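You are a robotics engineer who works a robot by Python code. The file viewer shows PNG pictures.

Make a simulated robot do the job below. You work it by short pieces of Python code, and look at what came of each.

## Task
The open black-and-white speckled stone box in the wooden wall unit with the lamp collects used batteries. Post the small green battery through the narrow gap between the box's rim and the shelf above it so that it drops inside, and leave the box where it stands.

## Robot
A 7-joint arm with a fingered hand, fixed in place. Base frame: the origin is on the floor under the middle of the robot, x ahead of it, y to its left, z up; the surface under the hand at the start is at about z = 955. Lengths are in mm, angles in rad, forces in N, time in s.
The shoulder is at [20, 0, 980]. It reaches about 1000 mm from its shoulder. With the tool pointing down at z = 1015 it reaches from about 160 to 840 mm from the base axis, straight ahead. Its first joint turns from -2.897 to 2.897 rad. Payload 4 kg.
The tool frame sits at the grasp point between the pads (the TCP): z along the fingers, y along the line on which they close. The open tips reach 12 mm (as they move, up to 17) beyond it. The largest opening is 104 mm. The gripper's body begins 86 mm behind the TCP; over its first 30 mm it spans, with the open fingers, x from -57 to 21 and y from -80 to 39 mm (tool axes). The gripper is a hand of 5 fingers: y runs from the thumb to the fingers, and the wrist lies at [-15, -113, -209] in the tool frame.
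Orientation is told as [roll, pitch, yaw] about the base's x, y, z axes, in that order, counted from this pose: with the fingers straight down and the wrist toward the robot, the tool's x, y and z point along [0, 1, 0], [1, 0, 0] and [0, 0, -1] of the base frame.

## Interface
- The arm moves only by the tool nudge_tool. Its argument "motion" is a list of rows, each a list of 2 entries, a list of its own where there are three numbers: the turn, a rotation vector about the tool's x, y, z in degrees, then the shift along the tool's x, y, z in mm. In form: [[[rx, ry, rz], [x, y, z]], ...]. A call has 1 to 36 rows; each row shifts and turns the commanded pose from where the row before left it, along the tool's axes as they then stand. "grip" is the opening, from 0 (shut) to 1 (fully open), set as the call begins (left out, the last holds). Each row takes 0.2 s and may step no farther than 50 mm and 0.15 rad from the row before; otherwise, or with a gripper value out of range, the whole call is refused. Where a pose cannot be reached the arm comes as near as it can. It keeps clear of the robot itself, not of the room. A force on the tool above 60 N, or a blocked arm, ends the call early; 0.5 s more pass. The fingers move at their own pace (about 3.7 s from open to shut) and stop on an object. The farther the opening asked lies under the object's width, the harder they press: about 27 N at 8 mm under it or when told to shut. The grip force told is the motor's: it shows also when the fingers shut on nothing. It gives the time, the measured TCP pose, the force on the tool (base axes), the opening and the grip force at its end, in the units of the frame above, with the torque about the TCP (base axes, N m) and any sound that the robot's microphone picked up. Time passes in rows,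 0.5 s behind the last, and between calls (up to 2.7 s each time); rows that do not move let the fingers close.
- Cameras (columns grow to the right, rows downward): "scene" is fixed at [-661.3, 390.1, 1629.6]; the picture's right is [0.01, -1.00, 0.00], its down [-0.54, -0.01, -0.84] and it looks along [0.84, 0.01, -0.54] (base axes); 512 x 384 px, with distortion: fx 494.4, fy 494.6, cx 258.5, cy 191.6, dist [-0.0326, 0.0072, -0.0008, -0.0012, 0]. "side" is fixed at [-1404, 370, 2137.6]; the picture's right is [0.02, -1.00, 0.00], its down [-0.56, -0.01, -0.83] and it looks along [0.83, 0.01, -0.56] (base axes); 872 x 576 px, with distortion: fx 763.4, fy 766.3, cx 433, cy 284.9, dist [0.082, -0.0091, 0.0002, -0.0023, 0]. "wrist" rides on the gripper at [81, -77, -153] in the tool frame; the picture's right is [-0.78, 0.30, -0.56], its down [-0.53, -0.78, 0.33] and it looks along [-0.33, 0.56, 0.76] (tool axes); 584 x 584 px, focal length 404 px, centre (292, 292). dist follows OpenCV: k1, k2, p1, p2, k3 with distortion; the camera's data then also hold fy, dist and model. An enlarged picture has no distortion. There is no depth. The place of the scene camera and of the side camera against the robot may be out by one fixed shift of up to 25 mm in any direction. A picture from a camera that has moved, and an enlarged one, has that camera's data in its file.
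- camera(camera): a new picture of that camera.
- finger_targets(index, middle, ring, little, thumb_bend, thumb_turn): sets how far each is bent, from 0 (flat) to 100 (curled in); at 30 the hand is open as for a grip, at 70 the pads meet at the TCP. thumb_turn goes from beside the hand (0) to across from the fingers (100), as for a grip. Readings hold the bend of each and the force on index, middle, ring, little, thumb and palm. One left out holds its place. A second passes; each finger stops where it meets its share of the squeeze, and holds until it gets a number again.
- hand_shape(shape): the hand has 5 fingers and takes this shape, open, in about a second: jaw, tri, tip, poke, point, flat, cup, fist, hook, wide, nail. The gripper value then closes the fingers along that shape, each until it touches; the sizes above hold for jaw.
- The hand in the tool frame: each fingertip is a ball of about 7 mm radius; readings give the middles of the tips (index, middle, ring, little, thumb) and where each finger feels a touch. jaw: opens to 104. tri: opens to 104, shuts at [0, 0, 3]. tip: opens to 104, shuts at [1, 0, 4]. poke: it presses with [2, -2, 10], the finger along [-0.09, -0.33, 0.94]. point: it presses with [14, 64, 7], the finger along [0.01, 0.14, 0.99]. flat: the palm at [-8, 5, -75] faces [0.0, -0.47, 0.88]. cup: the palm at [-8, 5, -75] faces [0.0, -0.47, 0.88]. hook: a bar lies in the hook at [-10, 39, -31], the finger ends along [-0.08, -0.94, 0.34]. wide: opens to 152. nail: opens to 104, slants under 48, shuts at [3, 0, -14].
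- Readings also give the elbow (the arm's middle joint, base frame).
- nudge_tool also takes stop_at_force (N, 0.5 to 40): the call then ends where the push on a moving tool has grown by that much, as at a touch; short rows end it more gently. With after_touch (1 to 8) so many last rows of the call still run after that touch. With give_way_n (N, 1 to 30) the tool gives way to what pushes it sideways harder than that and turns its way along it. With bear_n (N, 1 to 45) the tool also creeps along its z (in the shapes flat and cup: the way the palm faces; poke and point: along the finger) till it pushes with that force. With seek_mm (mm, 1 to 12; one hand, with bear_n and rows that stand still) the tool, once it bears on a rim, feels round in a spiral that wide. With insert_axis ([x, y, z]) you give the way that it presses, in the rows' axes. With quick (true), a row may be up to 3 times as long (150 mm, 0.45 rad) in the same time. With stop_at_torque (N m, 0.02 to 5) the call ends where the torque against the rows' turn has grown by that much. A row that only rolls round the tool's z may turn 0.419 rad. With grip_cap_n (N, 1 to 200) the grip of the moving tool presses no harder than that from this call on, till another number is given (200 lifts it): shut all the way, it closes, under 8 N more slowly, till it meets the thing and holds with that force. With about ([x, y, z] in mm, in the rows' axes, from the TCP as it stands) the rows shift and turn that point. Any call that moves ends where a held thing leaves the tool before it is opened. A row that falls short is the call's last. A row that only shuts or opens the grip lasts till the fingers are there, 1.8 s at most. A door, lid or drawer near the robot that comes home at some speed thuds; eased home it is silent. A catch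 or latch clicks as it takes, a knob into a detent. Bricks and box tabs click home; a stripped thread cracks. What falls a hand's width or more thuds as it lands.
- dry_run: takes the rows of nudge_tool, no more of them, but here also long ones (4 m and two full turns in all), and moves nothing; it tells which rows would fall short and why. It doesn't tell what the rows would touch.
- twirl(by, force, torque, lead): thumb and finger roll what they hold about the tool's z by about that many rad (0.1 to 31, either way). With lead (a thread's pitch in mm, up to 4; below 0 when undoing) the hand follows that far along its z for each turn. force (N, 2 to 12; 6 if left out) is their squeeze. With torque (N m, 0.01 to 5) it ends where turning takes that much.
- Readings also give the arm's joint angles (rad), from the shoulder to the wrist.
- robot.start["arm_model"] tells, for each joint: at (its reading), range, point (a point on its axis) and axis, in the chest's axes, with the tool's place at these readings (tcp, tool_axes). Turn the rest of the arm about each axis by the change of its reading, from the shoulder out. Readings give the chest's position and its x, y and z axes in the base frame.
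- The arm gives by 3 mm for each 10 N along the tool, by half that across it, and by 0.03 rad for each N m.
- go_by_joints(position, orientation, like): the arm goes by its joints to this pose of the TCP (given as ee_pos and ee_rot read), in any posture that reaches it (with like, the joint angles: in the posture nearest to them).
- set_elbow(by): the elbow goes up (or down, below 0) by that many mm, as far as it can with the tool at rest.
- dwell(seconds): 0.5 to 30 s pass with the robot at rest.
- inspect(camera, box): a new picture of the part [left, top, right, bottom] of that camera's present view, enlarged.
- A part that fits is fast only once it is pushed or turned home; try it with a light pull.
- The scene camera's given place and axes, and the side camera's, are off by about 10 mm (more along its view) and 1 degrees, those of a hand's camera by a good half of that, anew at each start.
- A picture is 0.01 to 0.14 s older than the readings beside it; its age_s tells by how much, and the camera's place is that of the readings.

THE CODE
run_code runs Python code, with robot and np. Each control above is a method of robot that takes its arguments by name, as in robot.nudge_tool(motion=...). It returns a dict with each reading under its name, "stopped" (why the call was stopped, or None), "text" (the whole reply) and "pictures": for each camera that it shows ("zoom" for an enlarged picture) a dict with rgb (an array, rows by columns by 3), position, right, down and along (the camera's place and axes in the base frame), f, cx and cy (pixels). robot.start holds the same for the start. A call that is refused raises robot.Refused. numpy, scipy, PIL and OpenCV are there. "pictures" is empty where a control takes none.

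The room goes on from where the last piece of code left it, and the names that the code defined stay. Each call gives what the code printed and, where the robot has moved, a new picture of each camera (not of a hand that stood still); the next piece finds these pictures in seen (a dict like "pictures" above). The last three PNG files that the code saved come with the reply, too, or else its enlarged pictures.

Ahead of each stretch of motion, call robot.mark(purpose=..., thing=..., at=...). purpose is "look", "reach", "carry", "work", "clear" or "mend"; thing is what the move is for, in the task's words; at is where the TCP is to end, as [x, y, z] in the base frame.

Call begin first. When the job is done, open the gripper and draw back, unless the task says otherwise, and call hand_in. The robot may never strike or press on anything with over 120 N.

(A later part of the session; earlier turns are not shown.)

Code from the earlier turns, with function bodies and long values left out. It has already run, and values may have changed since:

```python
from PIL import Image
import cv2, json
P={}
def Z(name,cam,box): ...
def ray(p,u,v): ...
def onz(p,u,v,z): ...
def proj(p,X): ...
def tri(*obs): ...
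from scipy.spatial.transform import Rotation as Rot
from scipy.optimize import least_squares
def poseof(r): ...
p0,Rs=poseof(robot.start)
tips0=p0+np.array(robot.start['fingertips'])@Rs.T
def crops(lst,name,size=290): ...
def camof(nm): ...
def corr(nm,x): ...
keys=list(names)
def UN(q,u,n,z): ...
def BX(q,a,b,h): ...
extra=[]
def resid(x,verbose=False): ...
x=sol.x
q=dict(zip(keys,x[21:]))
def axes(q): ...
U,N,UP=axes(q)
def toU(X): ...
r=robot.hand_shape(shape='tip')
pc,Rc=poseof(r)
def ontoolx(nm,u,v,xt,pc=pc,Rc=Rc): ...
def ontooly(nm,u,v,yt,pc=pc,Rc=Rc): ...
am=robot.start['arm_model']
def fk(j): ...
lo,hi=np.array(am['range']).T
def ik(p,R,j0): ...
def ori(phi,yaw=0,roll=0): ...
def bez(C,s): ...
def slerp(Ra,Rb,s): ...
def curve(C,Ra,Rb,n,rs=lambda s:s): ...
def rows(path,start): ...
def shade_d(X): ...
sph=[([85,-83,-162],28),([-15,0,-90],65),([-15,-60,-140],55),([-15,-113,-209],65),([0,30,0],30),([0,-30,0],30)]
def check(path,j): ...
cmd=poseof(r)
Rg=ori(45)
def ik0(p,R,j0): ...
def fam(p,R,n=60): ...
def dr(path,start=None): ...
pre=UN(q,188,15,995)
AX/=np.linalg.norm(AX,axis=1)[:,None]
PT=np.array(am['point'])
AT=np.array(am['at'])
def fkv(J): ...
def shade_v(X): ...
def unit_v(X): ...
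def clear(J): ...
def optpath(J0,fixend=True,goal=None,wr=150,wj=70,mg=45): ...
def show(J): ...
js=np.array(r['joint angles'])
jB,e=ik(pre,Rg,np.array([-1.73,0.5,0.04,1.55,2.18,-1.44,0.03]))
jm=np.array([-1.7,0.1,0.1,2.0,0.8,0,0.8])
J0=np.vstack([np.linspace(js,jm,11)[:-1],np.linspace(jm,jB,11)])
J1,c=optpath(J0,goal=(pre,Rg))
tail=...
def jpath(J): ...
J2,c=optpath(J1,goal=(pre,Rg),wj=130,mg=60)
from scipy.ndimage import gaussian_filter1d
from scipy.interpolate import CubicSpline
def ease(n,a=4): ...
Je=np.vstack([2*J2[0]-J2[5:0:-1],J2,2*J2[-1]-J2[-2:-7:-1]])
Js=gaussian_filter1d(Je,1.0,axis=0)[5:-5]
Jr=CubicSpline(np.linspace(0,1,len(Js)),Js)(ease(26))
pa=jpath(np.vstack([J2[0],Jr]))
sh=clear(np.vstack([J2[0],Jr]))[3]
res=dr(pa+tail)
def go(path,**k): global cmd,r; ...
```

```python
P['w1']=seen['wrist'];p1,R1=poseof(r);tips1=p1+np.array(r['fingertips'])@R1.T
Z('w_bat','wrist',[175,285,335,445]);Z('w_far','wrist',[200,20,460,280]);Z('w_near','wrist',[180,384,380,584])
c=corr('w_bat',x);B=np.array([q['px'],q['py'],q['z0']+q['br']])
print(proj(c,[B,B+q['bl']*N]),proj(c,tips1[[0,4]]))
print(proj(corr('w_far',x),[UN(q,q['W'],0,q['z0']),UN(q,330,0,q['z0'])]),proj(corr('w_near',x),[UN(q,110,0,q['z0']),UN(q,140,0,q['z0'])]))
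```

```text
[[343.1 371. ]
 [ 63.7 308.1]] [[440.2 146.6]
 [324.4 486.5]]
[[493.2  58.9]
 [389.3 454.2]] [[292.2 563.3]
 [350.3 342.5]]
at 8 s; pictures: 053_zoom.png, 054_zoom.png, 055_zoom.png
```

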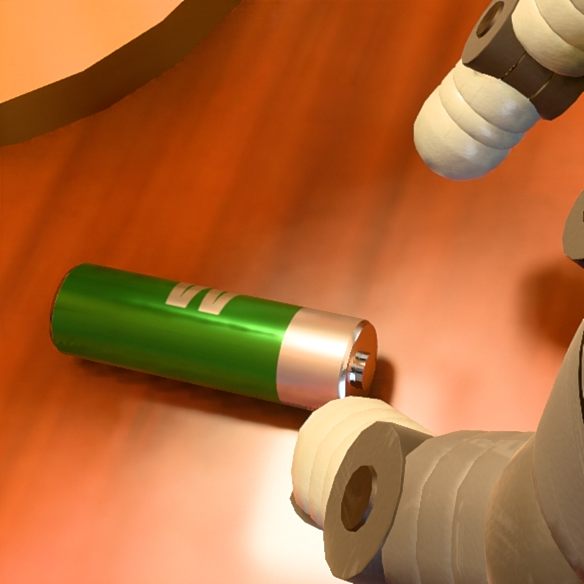

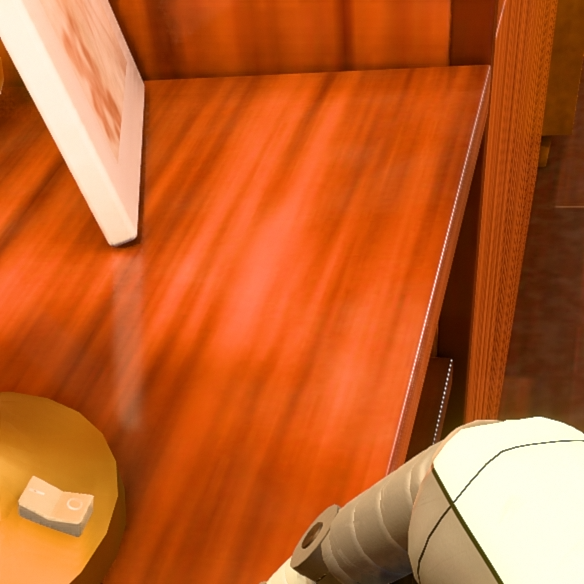

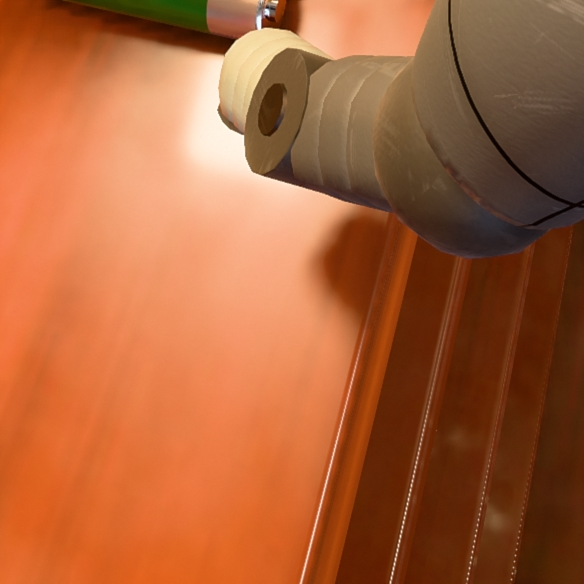

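```python
for nm,(p,R) in [('wrist0',(p0,Rs)),('w_b',(p0,Rs)),('w_tip2',(pc,Rc)),('w1',(p1,R1)),('w_bat',(p1,R1))]:
    c=P[nm];print(nm,R.T@(c['position']-p),np.round(R.T@c['along'],4).tolist(),np.round(R.T@c['right'],4).tolist(),c['f'],c['cx'],c['cy'])
print(proj('w_bat',tips1[[0,4]]),proj('w_b',tips0[:3]))
```

```text
wrist0 [  80.4  -77.8 -151.1] [-0.334, 0.5542, 0.7623] [-0.7769, 0.2961, -0.5556] 404.5 292.0 292.0
w_b [  80.4  -77.8 -151.1] [-0.334, 0.5542, 0.7623] [-0.7769, 0.2961, -0.5556] 1575.0 163.5 241.4
w_tip2 [  80.4  -77.7 -151.2] [-0.3341, 0.5543, 0.7623] [-0.7769, 0.296, -0.5557] 584.8 161.9 190.8
w1 [  79.8  -76.4 -153.5] [-0.3333, 0.5547, 0.7625] [-0.7751, 0.2994, -0.5565] 404.5 292.0 292.0
w_bat [  79.8  -76.4 -153.5] [-0.3333, 0.5547, 0.7625] [-0.7751, 0.2994, -0.5565] 1476.5 427.0 25.6
[[456.3 143.3]
 [340.1 489. ]] [[256.5 129.4]
 [341.7 199.6]
 [444.8 248.8]]
at 8 s; pictures: none, as the robot has not moved
```

```python
def camT(c):
    A=np.stack([c['right'],c['down'],c['along']],1);u_,_,v_=np.linalg.svd(A);return np.array(c['position'],float),u_@v_
rel=[(R.T@(camT(P[nm])[0]-p),R.T@camT(P[nm])[1]) for nm,(p,R) in [('wrist0',(p0,Rs)),('w1',(p1,R1))]]
tC=np.mean([a for a,b in rel],0);RC=Rot.from_matrix([b for a,b in rel]).mean().as_matrix()
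def toolfrom(c):
    o,A=camT(c);R=A@RC.T;return o-R@tC,R
a,b=toolfrom(P['wrist0']);tips0=a+np.array(robot.start['fingertips'])@b.T
pt1,Rt1=toolfrom(P['w1']);tips1=pt1+np.array(r['fingertips'])@Rt1.T
def ex1(q,pt,ln,circ,r):
    z0,W,t=q['z0'],q['W'],q['t']
    B=np.array([q['px'],q['py'],z0+q['br']]);E=B+q['bl']*np.array([np.cos(q['ba2']),np.sin(q['ba2']),0])
    pt(B,'w_bat',358,369,.4);pt(E,'w_bat',72,308,.4)
    pt(tips1[0],'w_bat',461,133,.6);pt(tips1[4],'w_bat',351,460,1.5)
    pt(UN(q,W,0,z0),'w_far',488,66);ln(UN(q,0,0,z0),UN(q,W,0,z0),'w_far',390,466)
    ln(UN(q,W,0,z0),UN(q,W,100,z0),'w_far',146,81)
    ln(UN(q,0,0,z0),UN(q,W,0,z0),'w_near',302,580);ln(UN(q,0,0,z0),UN(q,W,0,z0),'w_near',359,350)
    ln(UN(q,0,0,z0-t),UN(q,W,0,z0-t),'w_near',334,582,.4);ln(UN(q,0,0,z0-t),UN(q,W,0,z0-t),'w_near',417,237,.4)
    pt(UN(q,W,q['ns'],q['zs']),'w_far',452,359,1);ln(UN(q,0,q['ns'],q['zs']),UN(q,W,q['ns'],q['zs']),'w_near',393,580)
    for u,v in [(0,147),(60,130),(150,85),(205,42),(242,0)]: circ(q['lx'],q['ly'],z0,q['lr'],'w_bat',u,v,1)
extra[:]=[ex1]
def refit(v=False):
    global x,q,U,N,UP
    sol=least_squares(resid,x,x_scale='jac');x=sol.x;q=dict(zip(keys,x[21:]));U,N,UP=axes(q)
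    sd=np.sqrt(np.diag(np.linalg.inv(sol.jac.T@sol.jac)))
    if v: resid(x,True)
    print(sol.cost,np.abs(sol.fun).max(),{k:(round(float(q[k]),3),round(float(s),2)) for k,s in zip(keys,sd[21:])});print(np.round(x[:21],3).tolist())
refit()
B=np.array([q['px'],q['py'],q['z0']+q['br']]);bd=np.array([np.cos(q['ba2']),np.sin(q['ba2']),0])
print('bat',toU(B),toU(B+bd*q['bl']),'tool',toU(pt1),'read',toU(p1),'tips',toU(tips1))
print(np.degrees(Rot.from_matrix(Rt1@ori(45).T).as_rotvec()))
c=corr('w_bat',x)
for uv in [(200,285),(180,380)]:
    o,d=ray(c,*uv);mm=np.cross(d,bd);print((B-o)@mm/np.linalg.norm(mm))
```

```text
21.682761103664056 2.5133050338652123 {'x0': (-47.003, 1.12), 'y0': (655.622, 0.91), 'z0': (954.472, 1.16), 'th': (-0.785, 0.0), 'W': (620.418, 1.39), 'D': (402.54, 2.3), 't': (24.792, 0.49), 'zs': (775.229, 1.53), 'ns': (9.827, 0.61), 'zs2': (512.682, 2.36), 'bu': (369.71, 1.04), 'bn': (40.236, 0.77), 'ba': (0.253, 0.01), 'bw': (107.486, 0.84), 'bd': (107.575, 0.94), 'bh': (97.198, 1.06), 'lx': (244.146, 2.16), 'ly': (560.454, 0.73), 'lr': (61.924, 1.7), 'sr': (205.865, 0.84), 'sz': (1197.324, 1.41), 'tr': (51.516, 0.91), 'tz': (1408.393, 1.32), 'px': (107.677, 1.05), 'py': (544.363, 0.6), 'ba2': (0.786, 0.01), 'bl': (47.98, 0.51), 'br': (7.46, 0.29)}
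[-1.219, -1.133, 5.559, -0.003, 0.009, -0.006, 3.755, -0.2, -2.917, -0.0, -0.009, -0.002, -0.646, 1.856, -3.252, 0.007, 0.007, 0.004, 4.529, -7.428, 1.9]
bat [188.1  30.6 961.9] [188.1  78.5 961.9] tool [188.1  14.2 994.7] read [187.3  15.3 994.1] tips [[ 212.9   17.4  991.8]
 [ 183.9  -25.8 1021.3]
 [ 180.8  -42.2 1015.4]
 [ 179.8  -55.4 1011.6]
 [ 162.7   16.7  993. ]]
[ 0.2 -0.2 -0.4]
-7.470112641453988
7.043434638368868
at 8 s; pictures: none, as the robot has not moved
```

```python
mid=tips1[[0,4]].mean(0)
d=(B+11.5*bd)-mid;d[2]=q['z0']+7+3.5-mid[2]
a=cmd[0];b=a+d
pa=[(bez([a,b+[0,0,16],b],s),Rg) for s in (.08,.2,.33,.47,.62,.77,.9,1)]+[(b-[0,0,k],Rg) for k in np.arange(1,7)*.9]
go(pa,stop_at_force=2.5)
```

```text
clock: 11.0
ee_pos: [114.3, 550.5, 967.3]
ee_rot: [0.791, 0.002, -0.791]
ft_force: [0.2, -0.5, 1.5]
moment: [0.07, 0.03, 0.02]
opening: 34.5
finger_force: 0.2
shape: tip
bend: [56.0, 93.0, 95.0, 96.0, 58.0, 100.0]
finger forces: [0.0, 0.0, 0.1, 0.1, 2.2, 0.0]
fingertips: [[0.3, 24.8, 4.4], [-9.3, -3.9, -47.2], [-25.1, -6.9, -54.7], [-37.1, -7.8, -61.4], [1.3, -25.3, 3.7]]
touch: [-, -, -, -, [-5.0, -27.2, 11.9]]
joint angles: [-1.332, 0.642, 0.611, 1.553, 1.929, -1.655, 0.152]
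elbow: [74.4, 221.0, 1283.9]
joints allow a turn about the tool's z of: [3.316, -6.283]
chest position: [0.9, -0.3, 979.9]
chest axes: [[1.0, 0.0, 0.0], [0.0, 1.0, 0.0001], [0.0, -0.0001, 1.0]]
stopped in row 12: the force on the tool changed by as much as was asked; the commanded pose now lies on the row's line, as far along as the tool got
stopped stopped in row 12: the force on the tool changed by as much as was asked; the commanded pose now lies on the row's line, as far along as the tool got unit [188.4  39.6 967.3] err [-0.2 -0.5  5.1] [ 0.3 -0.1 -0.2]
at 11 s; pictures: scene, wrist, side
```

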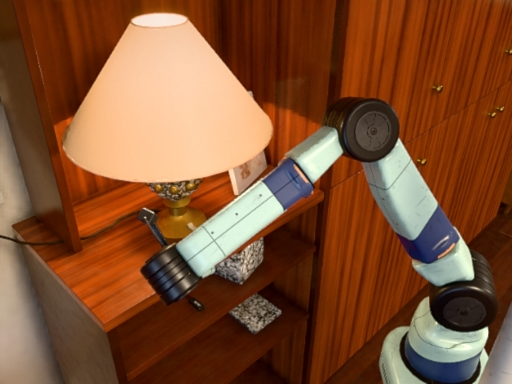

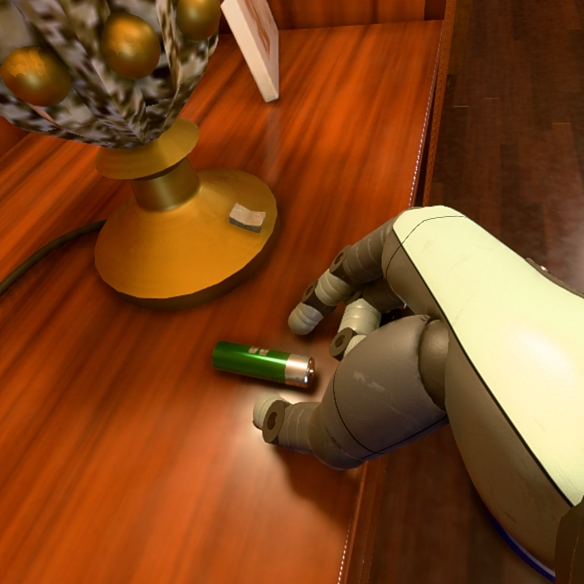

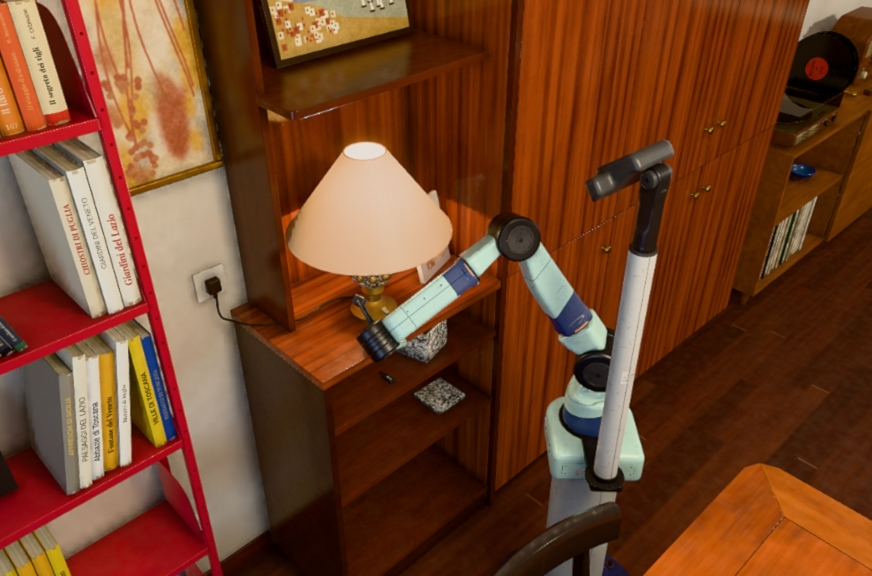

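```python
P['w2']=seen['wrist'];p2,R2=poseof(r);cmd=(p2.copy(),Rg)
pt2,Rt2=toolfrom(P['w2']);tips2=pt2+np.array(r['fingertips'])@Rt2.T
print(toU(pt2),toU(tips2[[0,4]]),toU(pt2+Rt2@[-5,-27.2,11.9]))
Z('w_bat2','wrist',[190,285,350,445]);c=corr('w_bat2',x)
print(proj(c,[B,B+q['bl']*bd]),proj(c,tips2[[0,4]]))
```

```text
[189.8  38.3 966.7] [[214.6  41.5 963.8]
 [164.5  42.  965. ]] [162.6  43.4 954.8]
[[431.1 322.7]
 [ 97.5 256.5]] [[404.3 132.5]
 [284.6 467.7]]
at 11 s; pictures: 058_zoom.png
```

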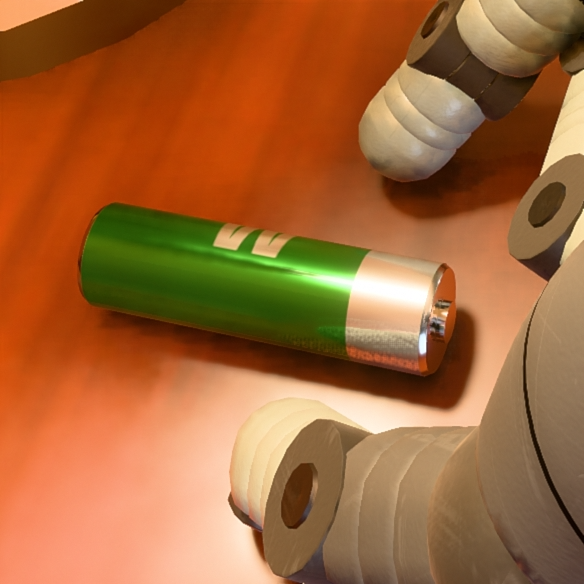

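```python
go([cmd]*7,grip=0.0,grip_cap_n=12)
Z('w_bat3','wrist',[190,285,350,445])
```

```text
clock: 13.8
ee_pos: [114.9, 550.1, 966.4]
ee_rot: [0.791, 0.001, -0.791]
ft_force: [0.3, 0.2, 0.5]
mean force: [-0.15, -0.04, 1.02]
moment: [0.01, 0.04, -0.01]
opening: 11.5
finger_force: 5.0
shape: tip
bend: [66.0, 100.0, 100.0, 100.0, 66.0, 100.0]
finger forces: [4.3, 0.0, 0.0, 0.0, 4.5, 0.1]
fingertips: [[1.4, 12.8, 3.8], [-9.2, -2.7, -58.0], [-25.5, -4.4, -65.2], [-37.2, -6.5, -69.3], [1.1, -12.6, 2.2]]
touch: [[-0.2, 7.3, 4.5], -, -, -, [0.4, -7.0, 4.2]]
joint angles: [-1.332, 0.642, 0.611, 1.553, 1.927, -1.655, 0.152]
elbow: [74.4, 221.0, 1283.9]
joints allow a turn about the tool's z of: [3.316, -6.283]
chest position: [0.9, -0.2, 979.9]
chest axes: [[1.0, 0.0, 0.0], [0.0, 1.0, 0.0], [0.0, 0.0, 1.0]]
stopped None unit [189.1  39.7 966.4] err [ 0.6 -0.4 -0.9] [ 0.3 -0.2 -0.2]
at 14 s; pictures: scene, wrist, side, 060_zoom.png
```

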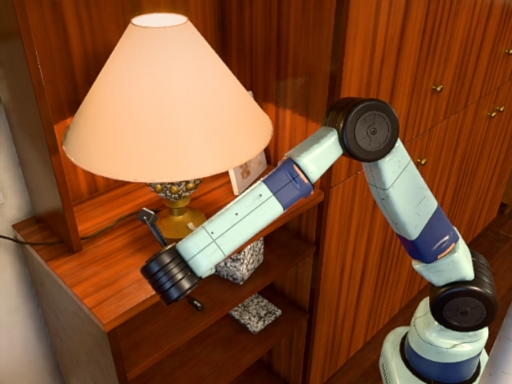

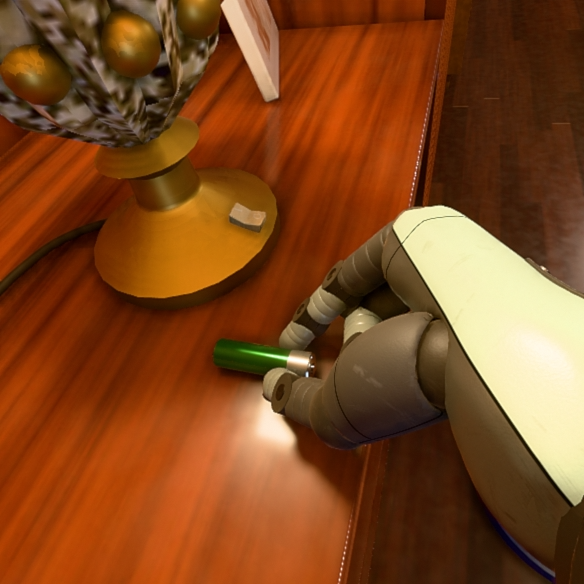

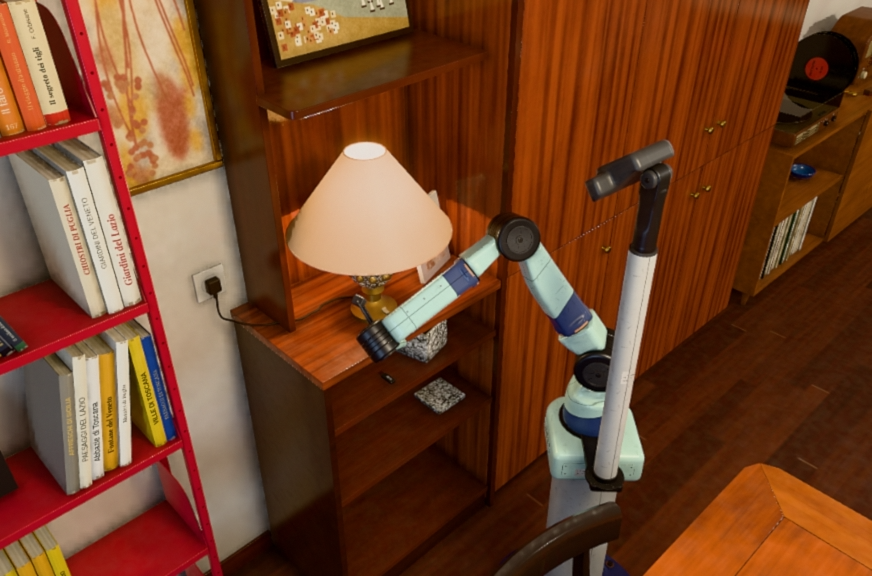

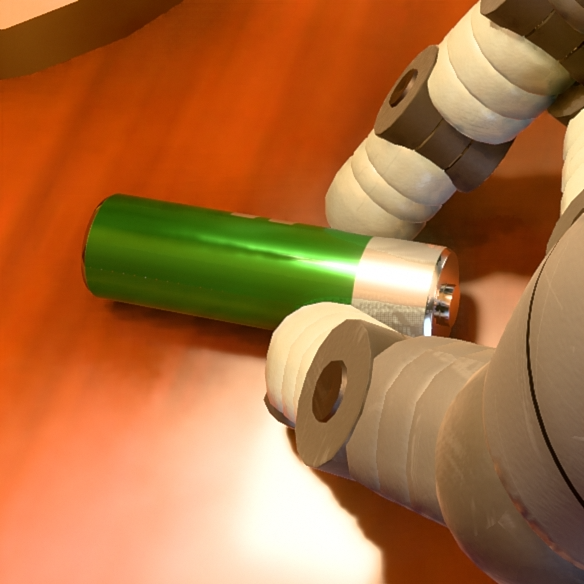

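```python
robot.mark(purpose='carry',thing='small green battery',at=UN(q,410,76,895).round().tolist())
a=cmd[0]
go([(a+[0,0,h]-N*k+U*k*.4,Rg) for h,k in ((2,0),(6,0),(11,1),(16,3),(19,5),(20,6))])
P['w3']=r['pictures'].get('wrist') or robot.camera(camera='wrist')['pictures']['wrist']
Z('w_bat4','wrist',[190,285,350,445])
```

```text
clock: 15.3
ee_pos: [111.9, 546.1, 986.8]
ee_rot: [0.791, 0.001, -0.791]
ft_force: [-0.4, 1.0, 0.3]
moment: [0.02, -0.03, -0.04]
opening: 11.5
finger_force: 5.3
shape: tip
bend: [66.0, 100.0, 100.0, 100.0, 66.0, 100.0]
finger forces: [4.2, 0.0, 0.0, 0.1, 4.3, 0.1]
fingertips: [[1.4, 12.8, 3.8], [-9.2, -2.7, -58.0], [-24.7, -3.7, -65.4], [-37.2, -6.5, -69.3], [1.1, -12.6, 2.2]]
touch: [[-0.2, 7.2, 4.7], -, -, -, [0.0, -7.1, 3.6]]
joint angles: [-1.326, 0.607, 0.621, 1.55, 1.943, -1.674, 0.122]
elbow: [72.5, 209.6, 1290.9]
joints allow a turn about the tool's z of: [3.316, -6.283]
chest position: [0.9, -0.2, 979.9]
chest axes: [[1.0, 0.0, 0.0], [0.0, 1.0, 0.0], [0.0, 0.0, 1.0]]
stopped None unit [189.8  34.8 986.8] err [ 0.1  1.5 -0.5] [ 0.3 -0.2 -0.2]
at 15 s; pictures: scene, wrist, side, 064_zoom.png
```

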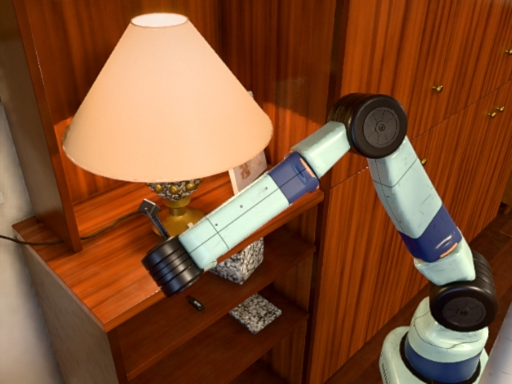

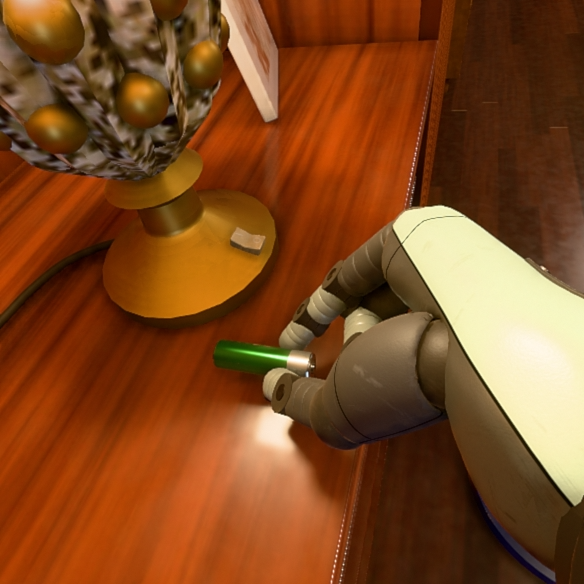

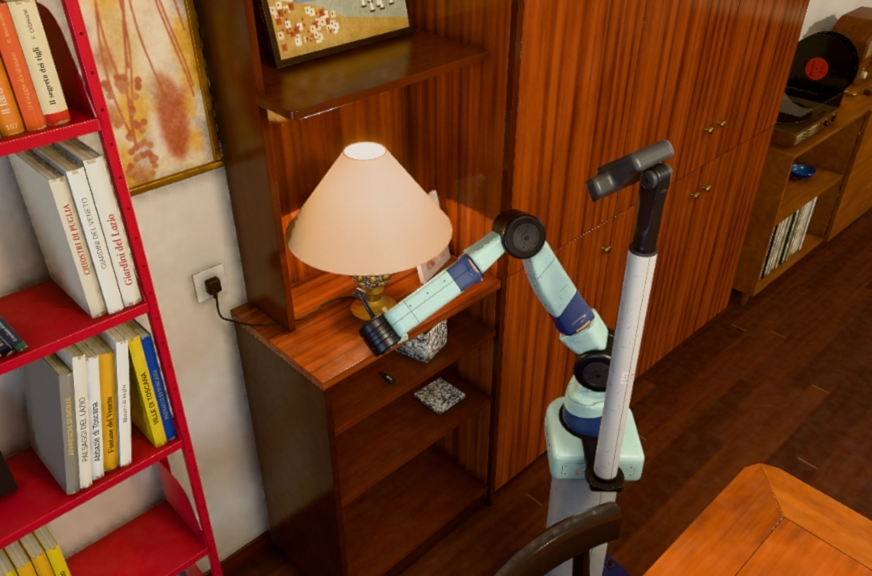

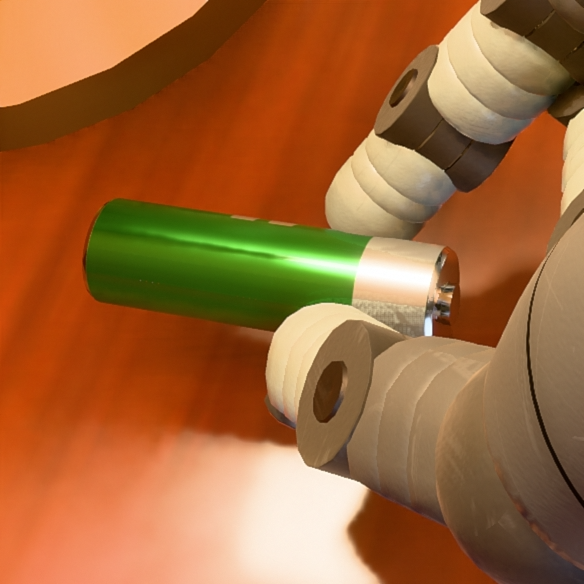

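```python
bdir=np.array([np.sin(np.radians(43)),0,np.cos(np.radians(43))]);bp=np.array([-.5,0,4.5])
hs=[(bp+bdir*s,8) for s in (-11,0,12,24,36)]+[([1,13,4],8),([1,-13,2],10),([3,24,-6],9),([5,34,-28],10),([2,-25,-14],11),([3,-42,-55],15),([3,-42,-90],21),([5,20,-85],20),([-10,5,-36],10),([-10,33,-30],10),([-27,27,-35],11),([-26,-3,-42],11),([-42,18,-46],11),([-42,0,-90],18)]
def boardclear(p,R):
    Y=toU(np.array([p+R@np.array(c) for c,_ in hs]));rr=np.array([k for _,k in hs])
    return (np.hypot(np.maximum(-Y[:,1],0),np.maximum(np.abs(Y[:,2]-(q['z0']-q['t']/2))-q['t']/2,0))-rr)
front=UN(q,385,-48,892);Rf=ori(10)
pa=curve([cmd[0],UN(q,215,-70,1015),UN(q,280,-110,960),UN(q,335,-90,892),front],Rg,Rf,18)
cl=[round(boardclear(*a).min()) for a in pa];print(cl)
sc=[int(min(shade_v((p+R@np.array(c))[None])[0]-rr for c,rr in sph)) for p,R in pa];print(sc)
res=dr(pa+[(UN(q,405,20,893),Rf),(UN(q,410,78,893),ori(6))]);print(res)
assert res.startswith('every') and min(cl)>=13 and min(sc)>15
go(pa)
```

```text
[21, 23, 26, 28, 29, 30, 29, 31, 35, 38, 40, 37, 32, 28, 23, 19, 16, 16]
[15, 17, 23, 32, 46, 63, 83, 104, 124, 144, 161, 176, 187, 195, 200, 202, 203, 203]
every row is in reach
Traceback (most recent call last):
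  File "code25", line 12, in <module>
    assert res.startswith('every') and min(cl)>=13 and min(sc)>15
           ^^^^^^^^^^^^^^^^^^^^^^^^^^^^^^^^^^^^^^^^^^^^^^^^^^^^^^
AssertionError
at 15 s; pictures: scene, wrist, side
```

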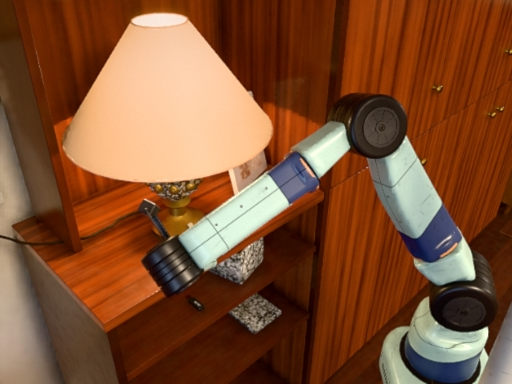

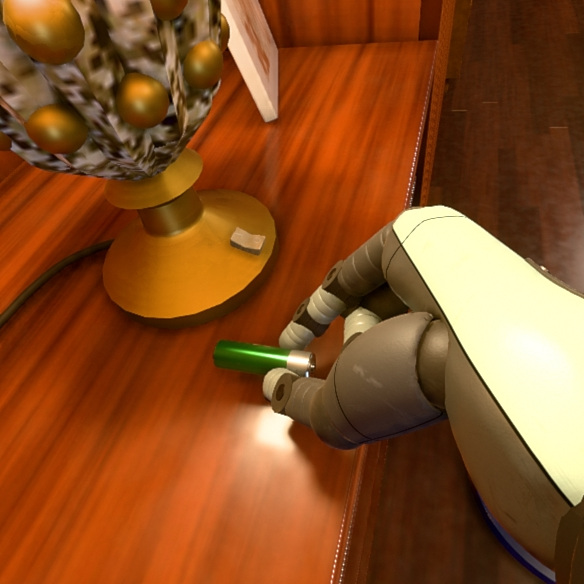

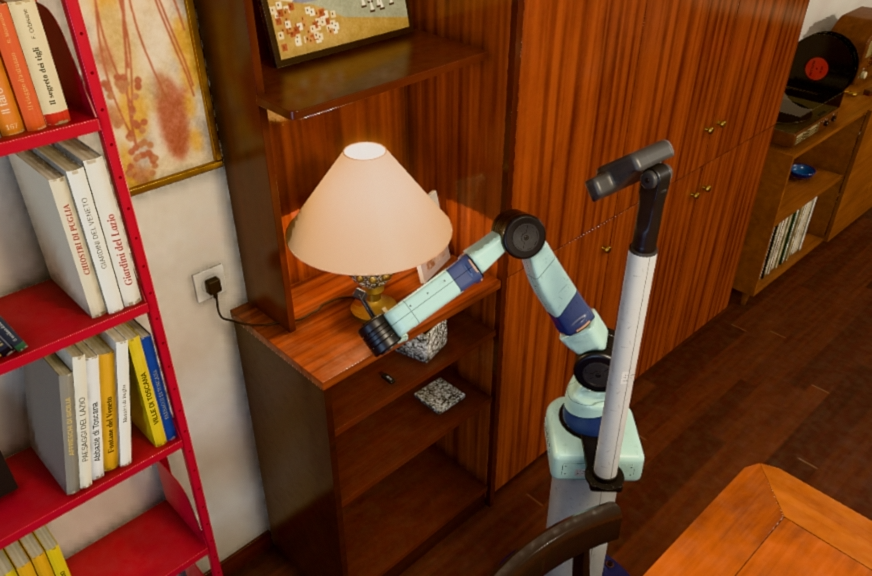

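```python
go(pa)
P['w4']=robot.camera(camera='wrist')['pictures']['wrist']
Z('w_box','wrist',[110,200,400,490])
```

```text
clock: 19.3
ee_pos: [189.9, 350.3, 890.6]
ee_rot: [1.397, 0.001, -0.781]
ft_force: [-0.5, -0.2, -0.3]
moment: [0.0, 0.01, 0.0]
opening: 11.6
finger_force: 5.5
shape: tip
bend: [66.0, 100.0, 100.0, 100.0, 66.0, 100.0]
finger forces: [4.0, 0.0, 0.0, 0.0, 4.1, 0.0]
fingertips: [[1.4, 12.8, 3.8], [-9.2, -2.7, -58.0], [-24.7, -3.7, -65.4], [-37.2, -6.5, -69.3], [2.6, -13.6, 2.7]]
touch: [[0.7, 6.3, 5.0], -, -, -, [1.2, -6.4, 4.2]]
joint angles: [-1.398, 0.674, 0.393, 2.342, 1.559, -1.672, 1.302]
elbow: [60.6, 233.9, 1277.6]
joints allow a turn about the tool's z of: [1.745, -2.618]
chest position: [0.9, -0.2, 979.9]
chest axes: [[1.0, 0.0, 0.0], [0.0, 1.0, 0.0], [0.0, 0.0, 1.0]]
stopped None unit [383.4 -48.7 890.6] err [-1.6  0.7 -1.4] [0.1 0.  0.2]
at 19 s; pictures: scene, wrist, side, 070_zoom.png
```

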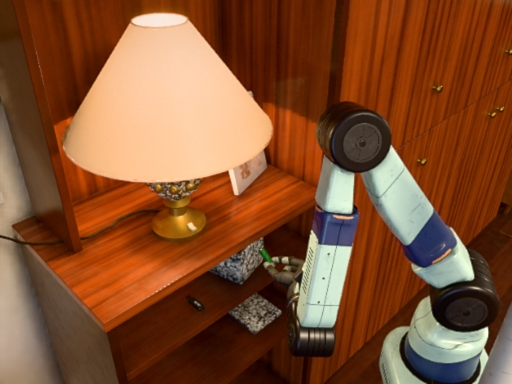

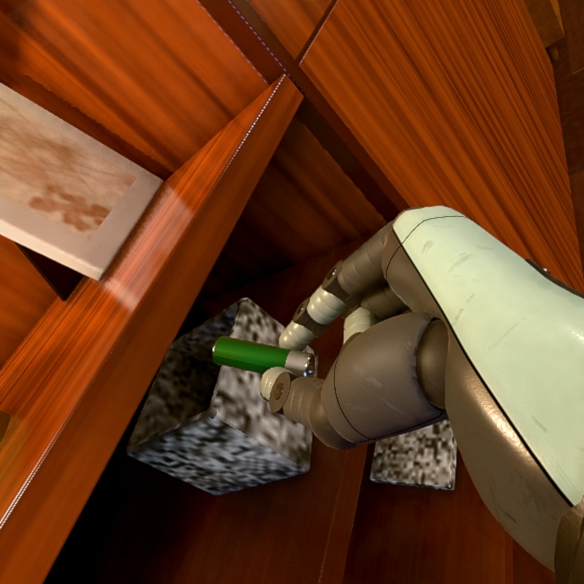

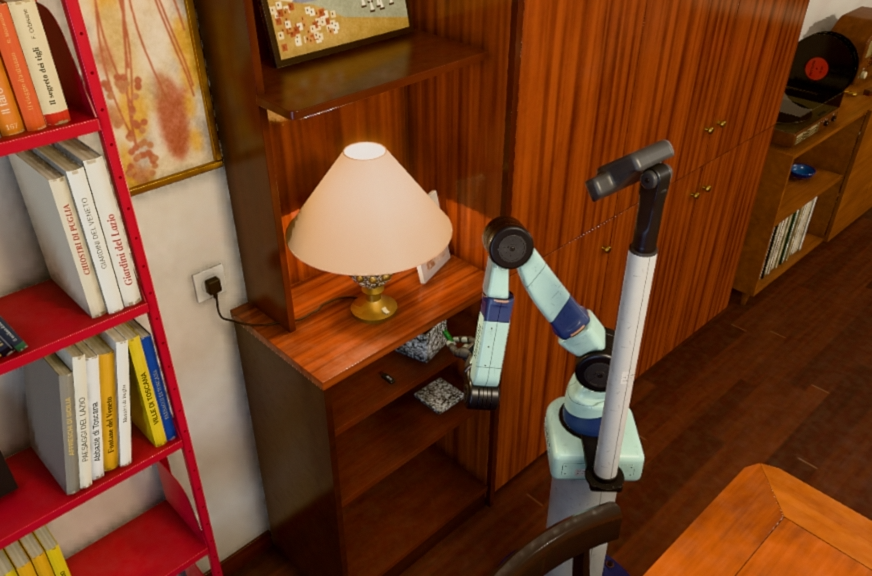

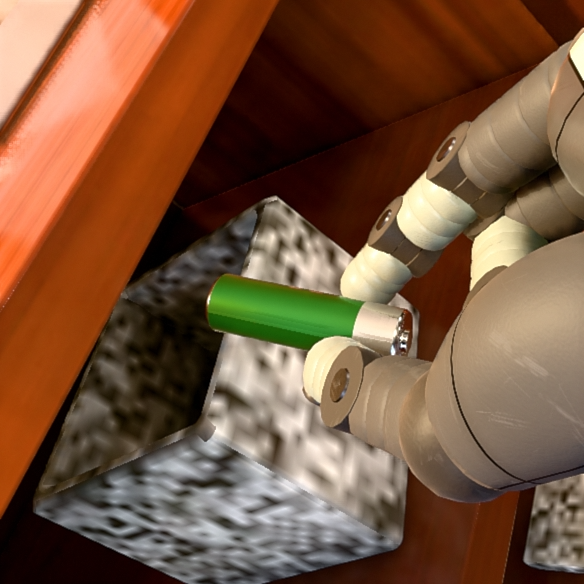

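```python
p4,R4=poseof(r);pt4,Rt4=toolfrom(P['w4']);tips4=pt4+np.array(r['fingertips'])@Rt4.T
print(toU(pt4),toU(p4))
Z('s_h4','side',[410,310,500,370]);Z('c_h4','scene',[235,230,320,294])
def overlay(nm,segs,pts=(),sc=1,fn=None):
    c=corr(nm,x);im=cv2.resize(np.ascontiguousarray(P[nm]['rgb']),None,fx=sc,fy=sc,interpolation=cv2.INTER_CUBIC)
    for a,b in segs:
        uv=(proj(c,[a,b])*sc).round().astype(int);cv2.line(im,tuple(map(int,uv[0])),tuple(map(int,uv[1])),(0,255,255),1,cv2.LINE_AA)
    for a,rr in pts:
        uv=(proj(c,a)[0]*sc).round().astype(int);cv2.circle(im,tuple(map(int,uv)),int(rr*sc*c['f']/((a-c['position'])@c['along'])),(255,255,0),1,cv2.LINE_AA)
    Image.fromarray(im).save(fn or f'ov_{nm}.png')
def boxsegs():
    w,d,h=q['bw'],q['bd'],q['bh'];c=[(0,0),(w,0),(w,d),(0,d)]
    return [(BX(q,*c[i],h),BX(q,*c[(i+1)%4],h)) for i in range(4)]+[(BX(q,0,0,0),BX(q,0,0,h))]+[(UN(q,300,0,q['z0']-k),UN(q,q['W'],0,q['z0']-k)) for k in (0,q['t'])]
for nm,sc in (('w_box',1.5),('s_h4',1),('c_h4',1.7)): overlay(nm,boxsegs(),[(pt4+Rt4@np.array(c),rr) for c,rr in hs],sc)
```

```text
[383.7 -48.3 892. ] [383.4 -48.7 890.6]
at 19 s; pictures: ov_w_box.png, ov_s_h4.png, ov_c_h4.png
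```

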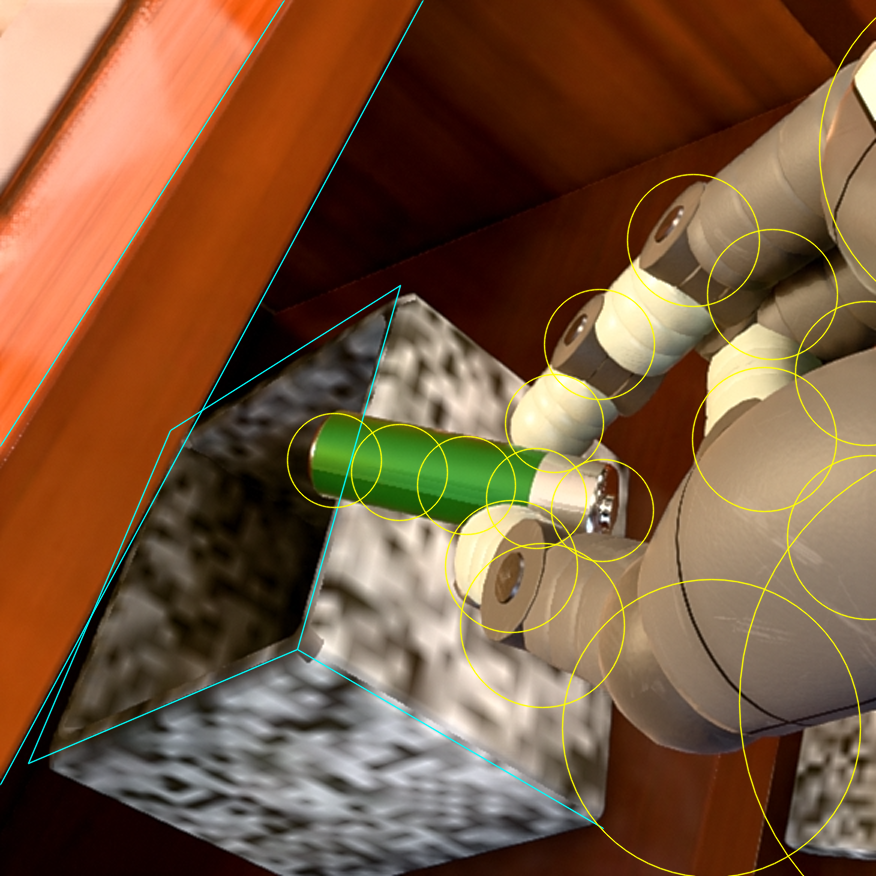

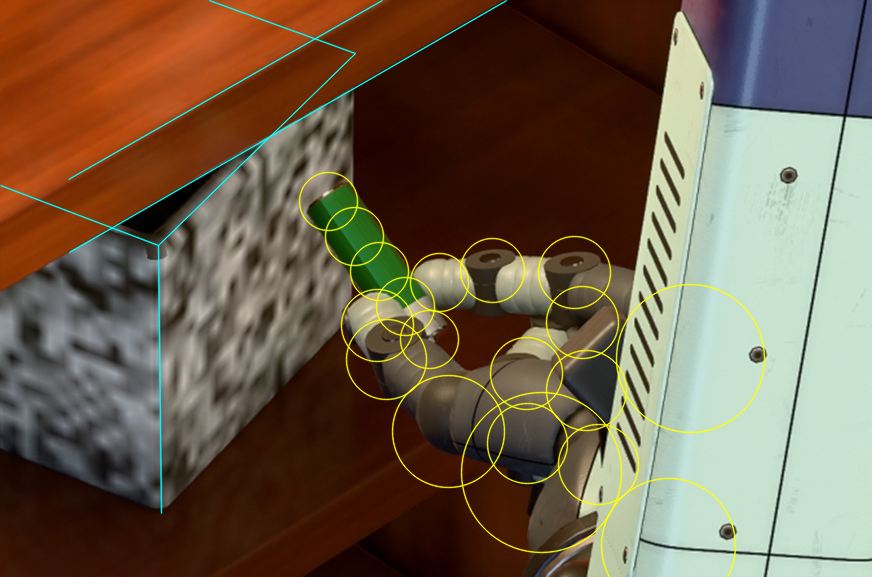

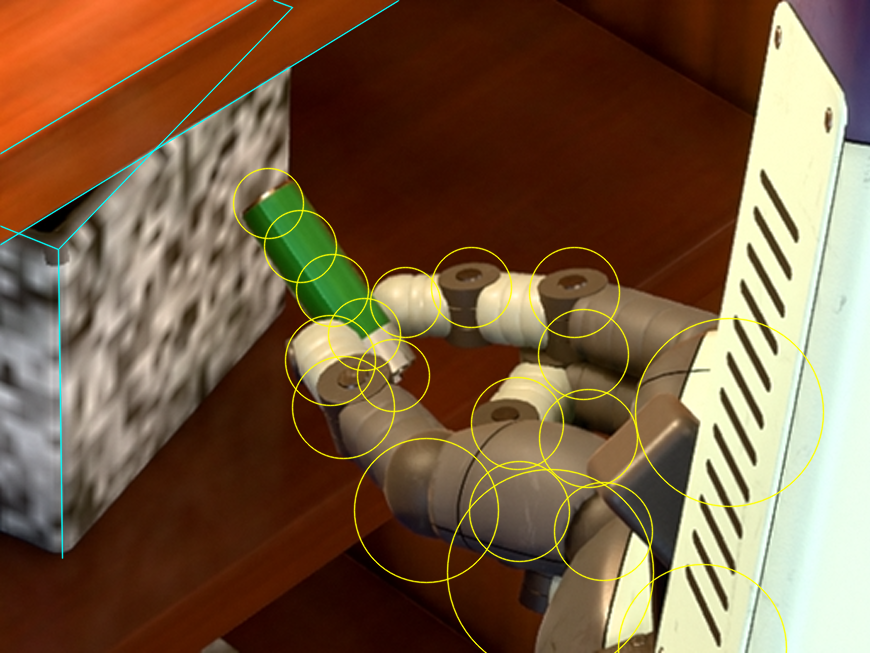

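```python
def ex2(q,pt,ln,circ,r):
    z0,W,t=q['z0'],q['W'],q['t'];w,d,h=q['bw'],q['bd'],q['bh']
    pt(BX(q,0,0,h),'w_box',204,433,1);pt(BX(q,w,0,h),'w_box',274,194,1);pt(BX(q,0,d,h),'w_box',30,510,1);pt(BX(q,0,0,0),'w_box',404,549,1)
    for uv in [(279,0),(0,519)]: ln(UN(q,0,0,z0-t),UN(q,W,0,z0-t),'w_box',*uv,.5)
    for uv in [(193,0),(0,307)]: ln(UN(q,0,0,z0),UN(q,W,0,z0),'w_box',*uv,.7)
    pt(UN(q,W,0,z0),'w4',285,74,1);pt(UN(q,W,0,z0-t),'w4',303,96,1)
    pt(tips4[0],'c_h4',401/1.7,304/1.7,1);pt(tips4[0],'s_h4',437,283,1)
    r.append((z0-955)/.5)
extra[:]=[ex1,ex2];refit()
E,e1=tri((corr('w_box',x),221,303),(corr('c_h4',x),268/1.7,201/1.7),(corr('s_h4',x),328,199))
A,e2=tri((corr('w_box',x),401,333),(corr('c_h4',x),393/1.7,366/1.7),(corr('s_h4',x),430,332))
print(toU(E),e1,toU(A),e2,np.linalg.norm(E-A));Et=Rt4.T@(E-pt4);At=Rt4.T@(A-pt4);print(Et,At)
print('rim',q['zs']+q['bh'],'under',q['z0']-q['t'],[toU(BX(q,a,b,0))[:2] for a,b in [(0,0),(q['bw'],0),(q['bw'],q['bd']),(0,q['bd'])]])
for nm,a,b in [('thumb IP',(339,384),(355,378)),('idx DIP',(385,220),(472,273)),('idx PIP',(448,149),(577,282))]:
    X,e=tri((corr('w_box',x),*a),(corr('c_h4',x),b[0]/1.7,b[1]/1.7));print(nm,Rt4.T@(X-pt4),e)
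```

```text
31.225282714000038 2.350887258463802 {'x0': (-47.24, 0.89), 'y0': (655.836, 0.73), 'z0': (954.536, 0.39), 'th': (-0.786, 0.0), 'W': (620.56, 1.09), 'D': (402.829, 2.21), 't': (24.049, 0.36), 'zs': (774.758, 0.75), 'ns': (10.132, 0.56), 'zs2': (512.231, 1.6), 'bu': (370.416, 0.83), 'bn': (40.88, 0.68), 'ba': (0.253, 0.0), 'bw': (107.25, 0.73), 'bd': (107.335, 0.87), 'bh': (95.498, 0.74), 'lx': (244.593, 1.9), 'ly': (560.573, 0.68), 'lr': (62.184, 1.68), 'sr': (205.959, 0.8), 'sz': (1197.5, 1.21), 'tr': (51.476, 0.91), 'tz': (1408.678, 1.18), 'px': (107.63, 0.68), 'py': (544.5, 0.49), 'ba2': (0.785, 0.01), 'bl': (48.148, 0.49), 'br': (7.46, 0.29)}
[-1.055, -0.817, 5.493, -0.004, 0.009, -0.006, 3.465, -0.989, -3.465, -0.001, -0.009, -0.002, -0.463, 1.319, -4.531, 0.005, 0.006, 0.006, 4.797, -7.049, 3.387]
[384.  -13.5 911.2] [0.5, 0.4, 0.1] [387.5 -49.8 883.1] [0.3, 0.2, 0.3] 45.978865740899536
[24.9 -0.  30.5] [-9.1  3.4 -0.3]
rim 870.2556315745275 under 930.4873213905768 [array([370.4,  40.9]), array([474.2,  67.7]), array([447.4, 171.6]), array([343.5, 144.8])]
thumb IP [ 10.3 -23.  -17. ] [0.5, 0.5]
idx DIP [ 9.  21.9 -9. ] [0.0, 0.0]
idx PIP [ 12.7  29.  -34.4] [0.1, 0.1]
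at 19 s; pictures: none, as the robot has not moved
```

```python
now=(pt4+p4)/2
tgt=UN(q,411,75,894.3);a=cmd[0];b=a+(tgt-now);Ri=ori(6.5)
pa=curve([a,a+(b-a)@U*U*.9+N*45+UP*1.5,b],Rf,Ri,14)
hs[:5]=[(At+(Et-At)*s,7.5) for s in np.linspace(0,1,5)]
print([round(boardclear(p+now-a,R).min(),1) for p,R in pa])
res=dr(pa);print(res);assert res.startswith('every')
robot.mark(purpose='carry',thing='small green battery',at=tgt.round().tolist())
go(pa,stop_at_force=4)
Z('s_h5','side',[390,300,480,360]);Z('c_h5','scene',[205,222,290,286]);Z('w_5','wrist',[110,200,450,540])
```

```text
[np.float64(15.9), np.float64(13.8), np.float64(11.9), np.float64(11.4), np.float64(10.9), np.float64(10.3), np.float64(9.8), np.float64(9.2), np.float64(8.7), np.float64(8.3), np.float64(7.9), np.float64(6.3), np.float64(4.0), np.float64(3.4)]
every row is in reach
clock: 25.2
ee_pos: [297.9, 417.4, 894.4]
ee_rot: [1.458, -0.001, -0.783]
ft_force: [0.2, -0.3, -0.3]
moment: [0.01, 0.02, 0.03]
opening: 11.6
finger_force: 5.3
shape: tip
bend: [66.0, 100.0, 100.0, 100.0, 66.0, 100.0]
finger forces: [4.1, 0.0, 0.0, 0.0, 4.3, 0.0]
fingertips: [[1.4, 12.8, 3.8], [-9.2, -2.7, -58.0], [-24.7, -3.7, -65.4], [-37.2, -6.5, -69.3], [2.6, -13.6, 2.7]]
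touch: [[0.4, 7.2, 5.4], -, -, -, [1.1, -7.5, 4.7]]
joint angles: [-1.232, 0.726, 0.22, 2.15, 1.258, -1.534, 1.196]
elbow: [104.5, 239.2, 1263.0]
joints allow a turn about the tool's z of: [3.316, -6.283]
chest position: [0.9, -0.2, 979.9]
chest axes: [[1.0, 0.0, 0.0], [0.0, 1.0, 0.0], [0.0, 0.0, 1.0]]
stopped None unit [412.6  75.5 894.4] err [ 0.1 -0.1 -0.6] [-0.  -0.1  0.1]
at 25 s; pictures: scene, wrist, side, 076_zoom.png, 077_zoom.png, 078_zoom.png
```

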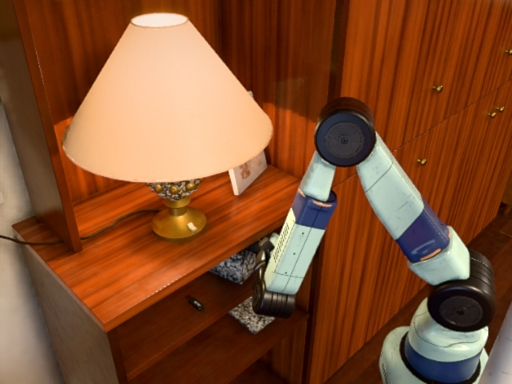

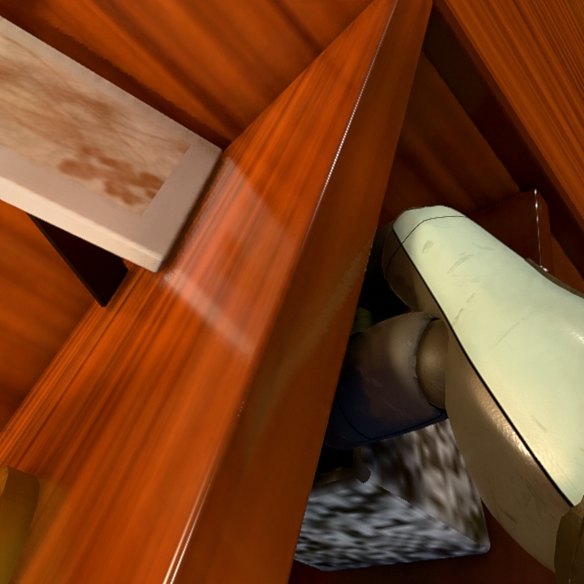

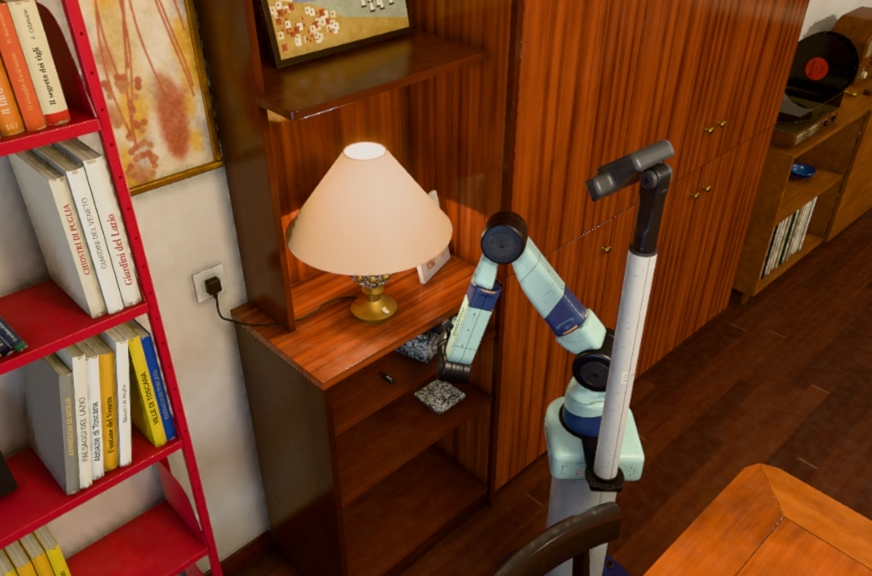

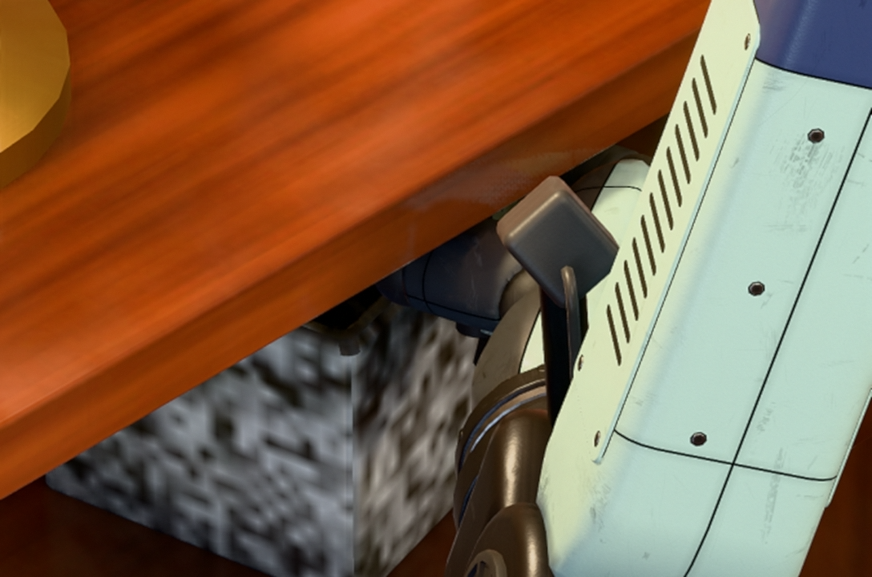

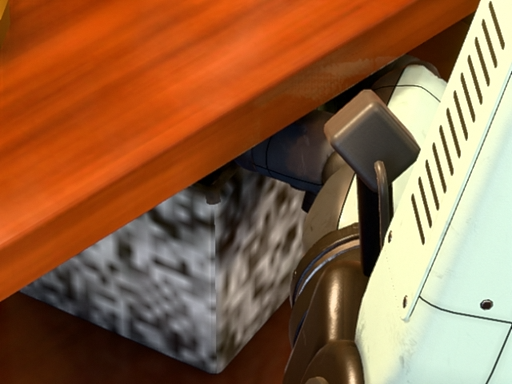

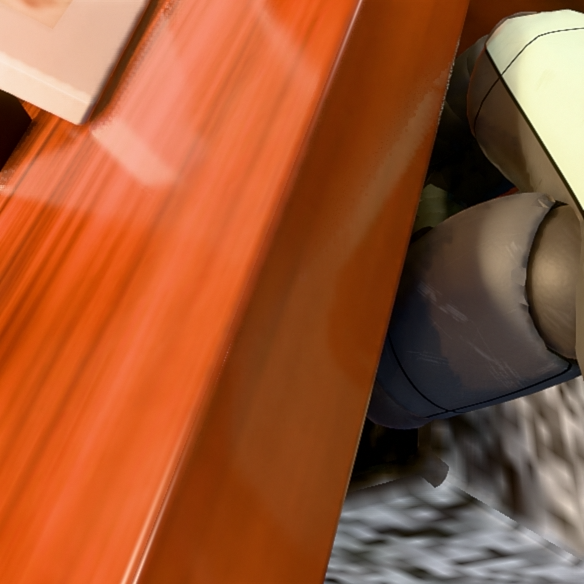

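```python
robot.mark(purpose='clear',thing='small green battery',at=UN(q,400,-85,897).round().tolist())
go([cmd]*3,grip=0.29)
```

```text
clock: 26.9
ee_pos: [299.0, 417.6, 893.9]
ee_rot: [1.458, -0.001, -0.783]
ft_force: [0.2, -0.2, 0.5]
mean force: [0.05, 0.18, -0.14]
moment: [-0.03, 0.01, -0.03]
opening: 30.6
finger_force: 0.1
shape: tip
bend: [58.0, 93.0, 95.0, 96.0, 58.0, 100.0]
finger forces: [0.1, 0.1, 0.0, 0.0, 0.0, 0.0]
fingertips: [[0.4, 21.1, 3.8], [-8.0, -4.8, -48.0], [-24.5, -6.6, -56.0], [-37.5, -8.9, -62.1], [0.9, -22.9, 2.3]]
joint angles: [-1.23, 0.726, 0.22, 2.15, 1.258, -1.532, 1.196]
elbow: [104.5, 239.2, 1263.0]
joints allow a turn about the tool's z of: [3.316, -6.283]
chest position: [0.9, -0.2, 979.9]
chest axes: [[1.0, 0.0, 0.0], [0.0, 1.0, 0.0], [0.0, 0.0, 1.0]]
stopped None unit [413.3  76.4 893.9] err [ 1.2  0.1 -1.1] [-0.  -0.1  0.1]
at 27 s; pictures: scene, wrist, side
```

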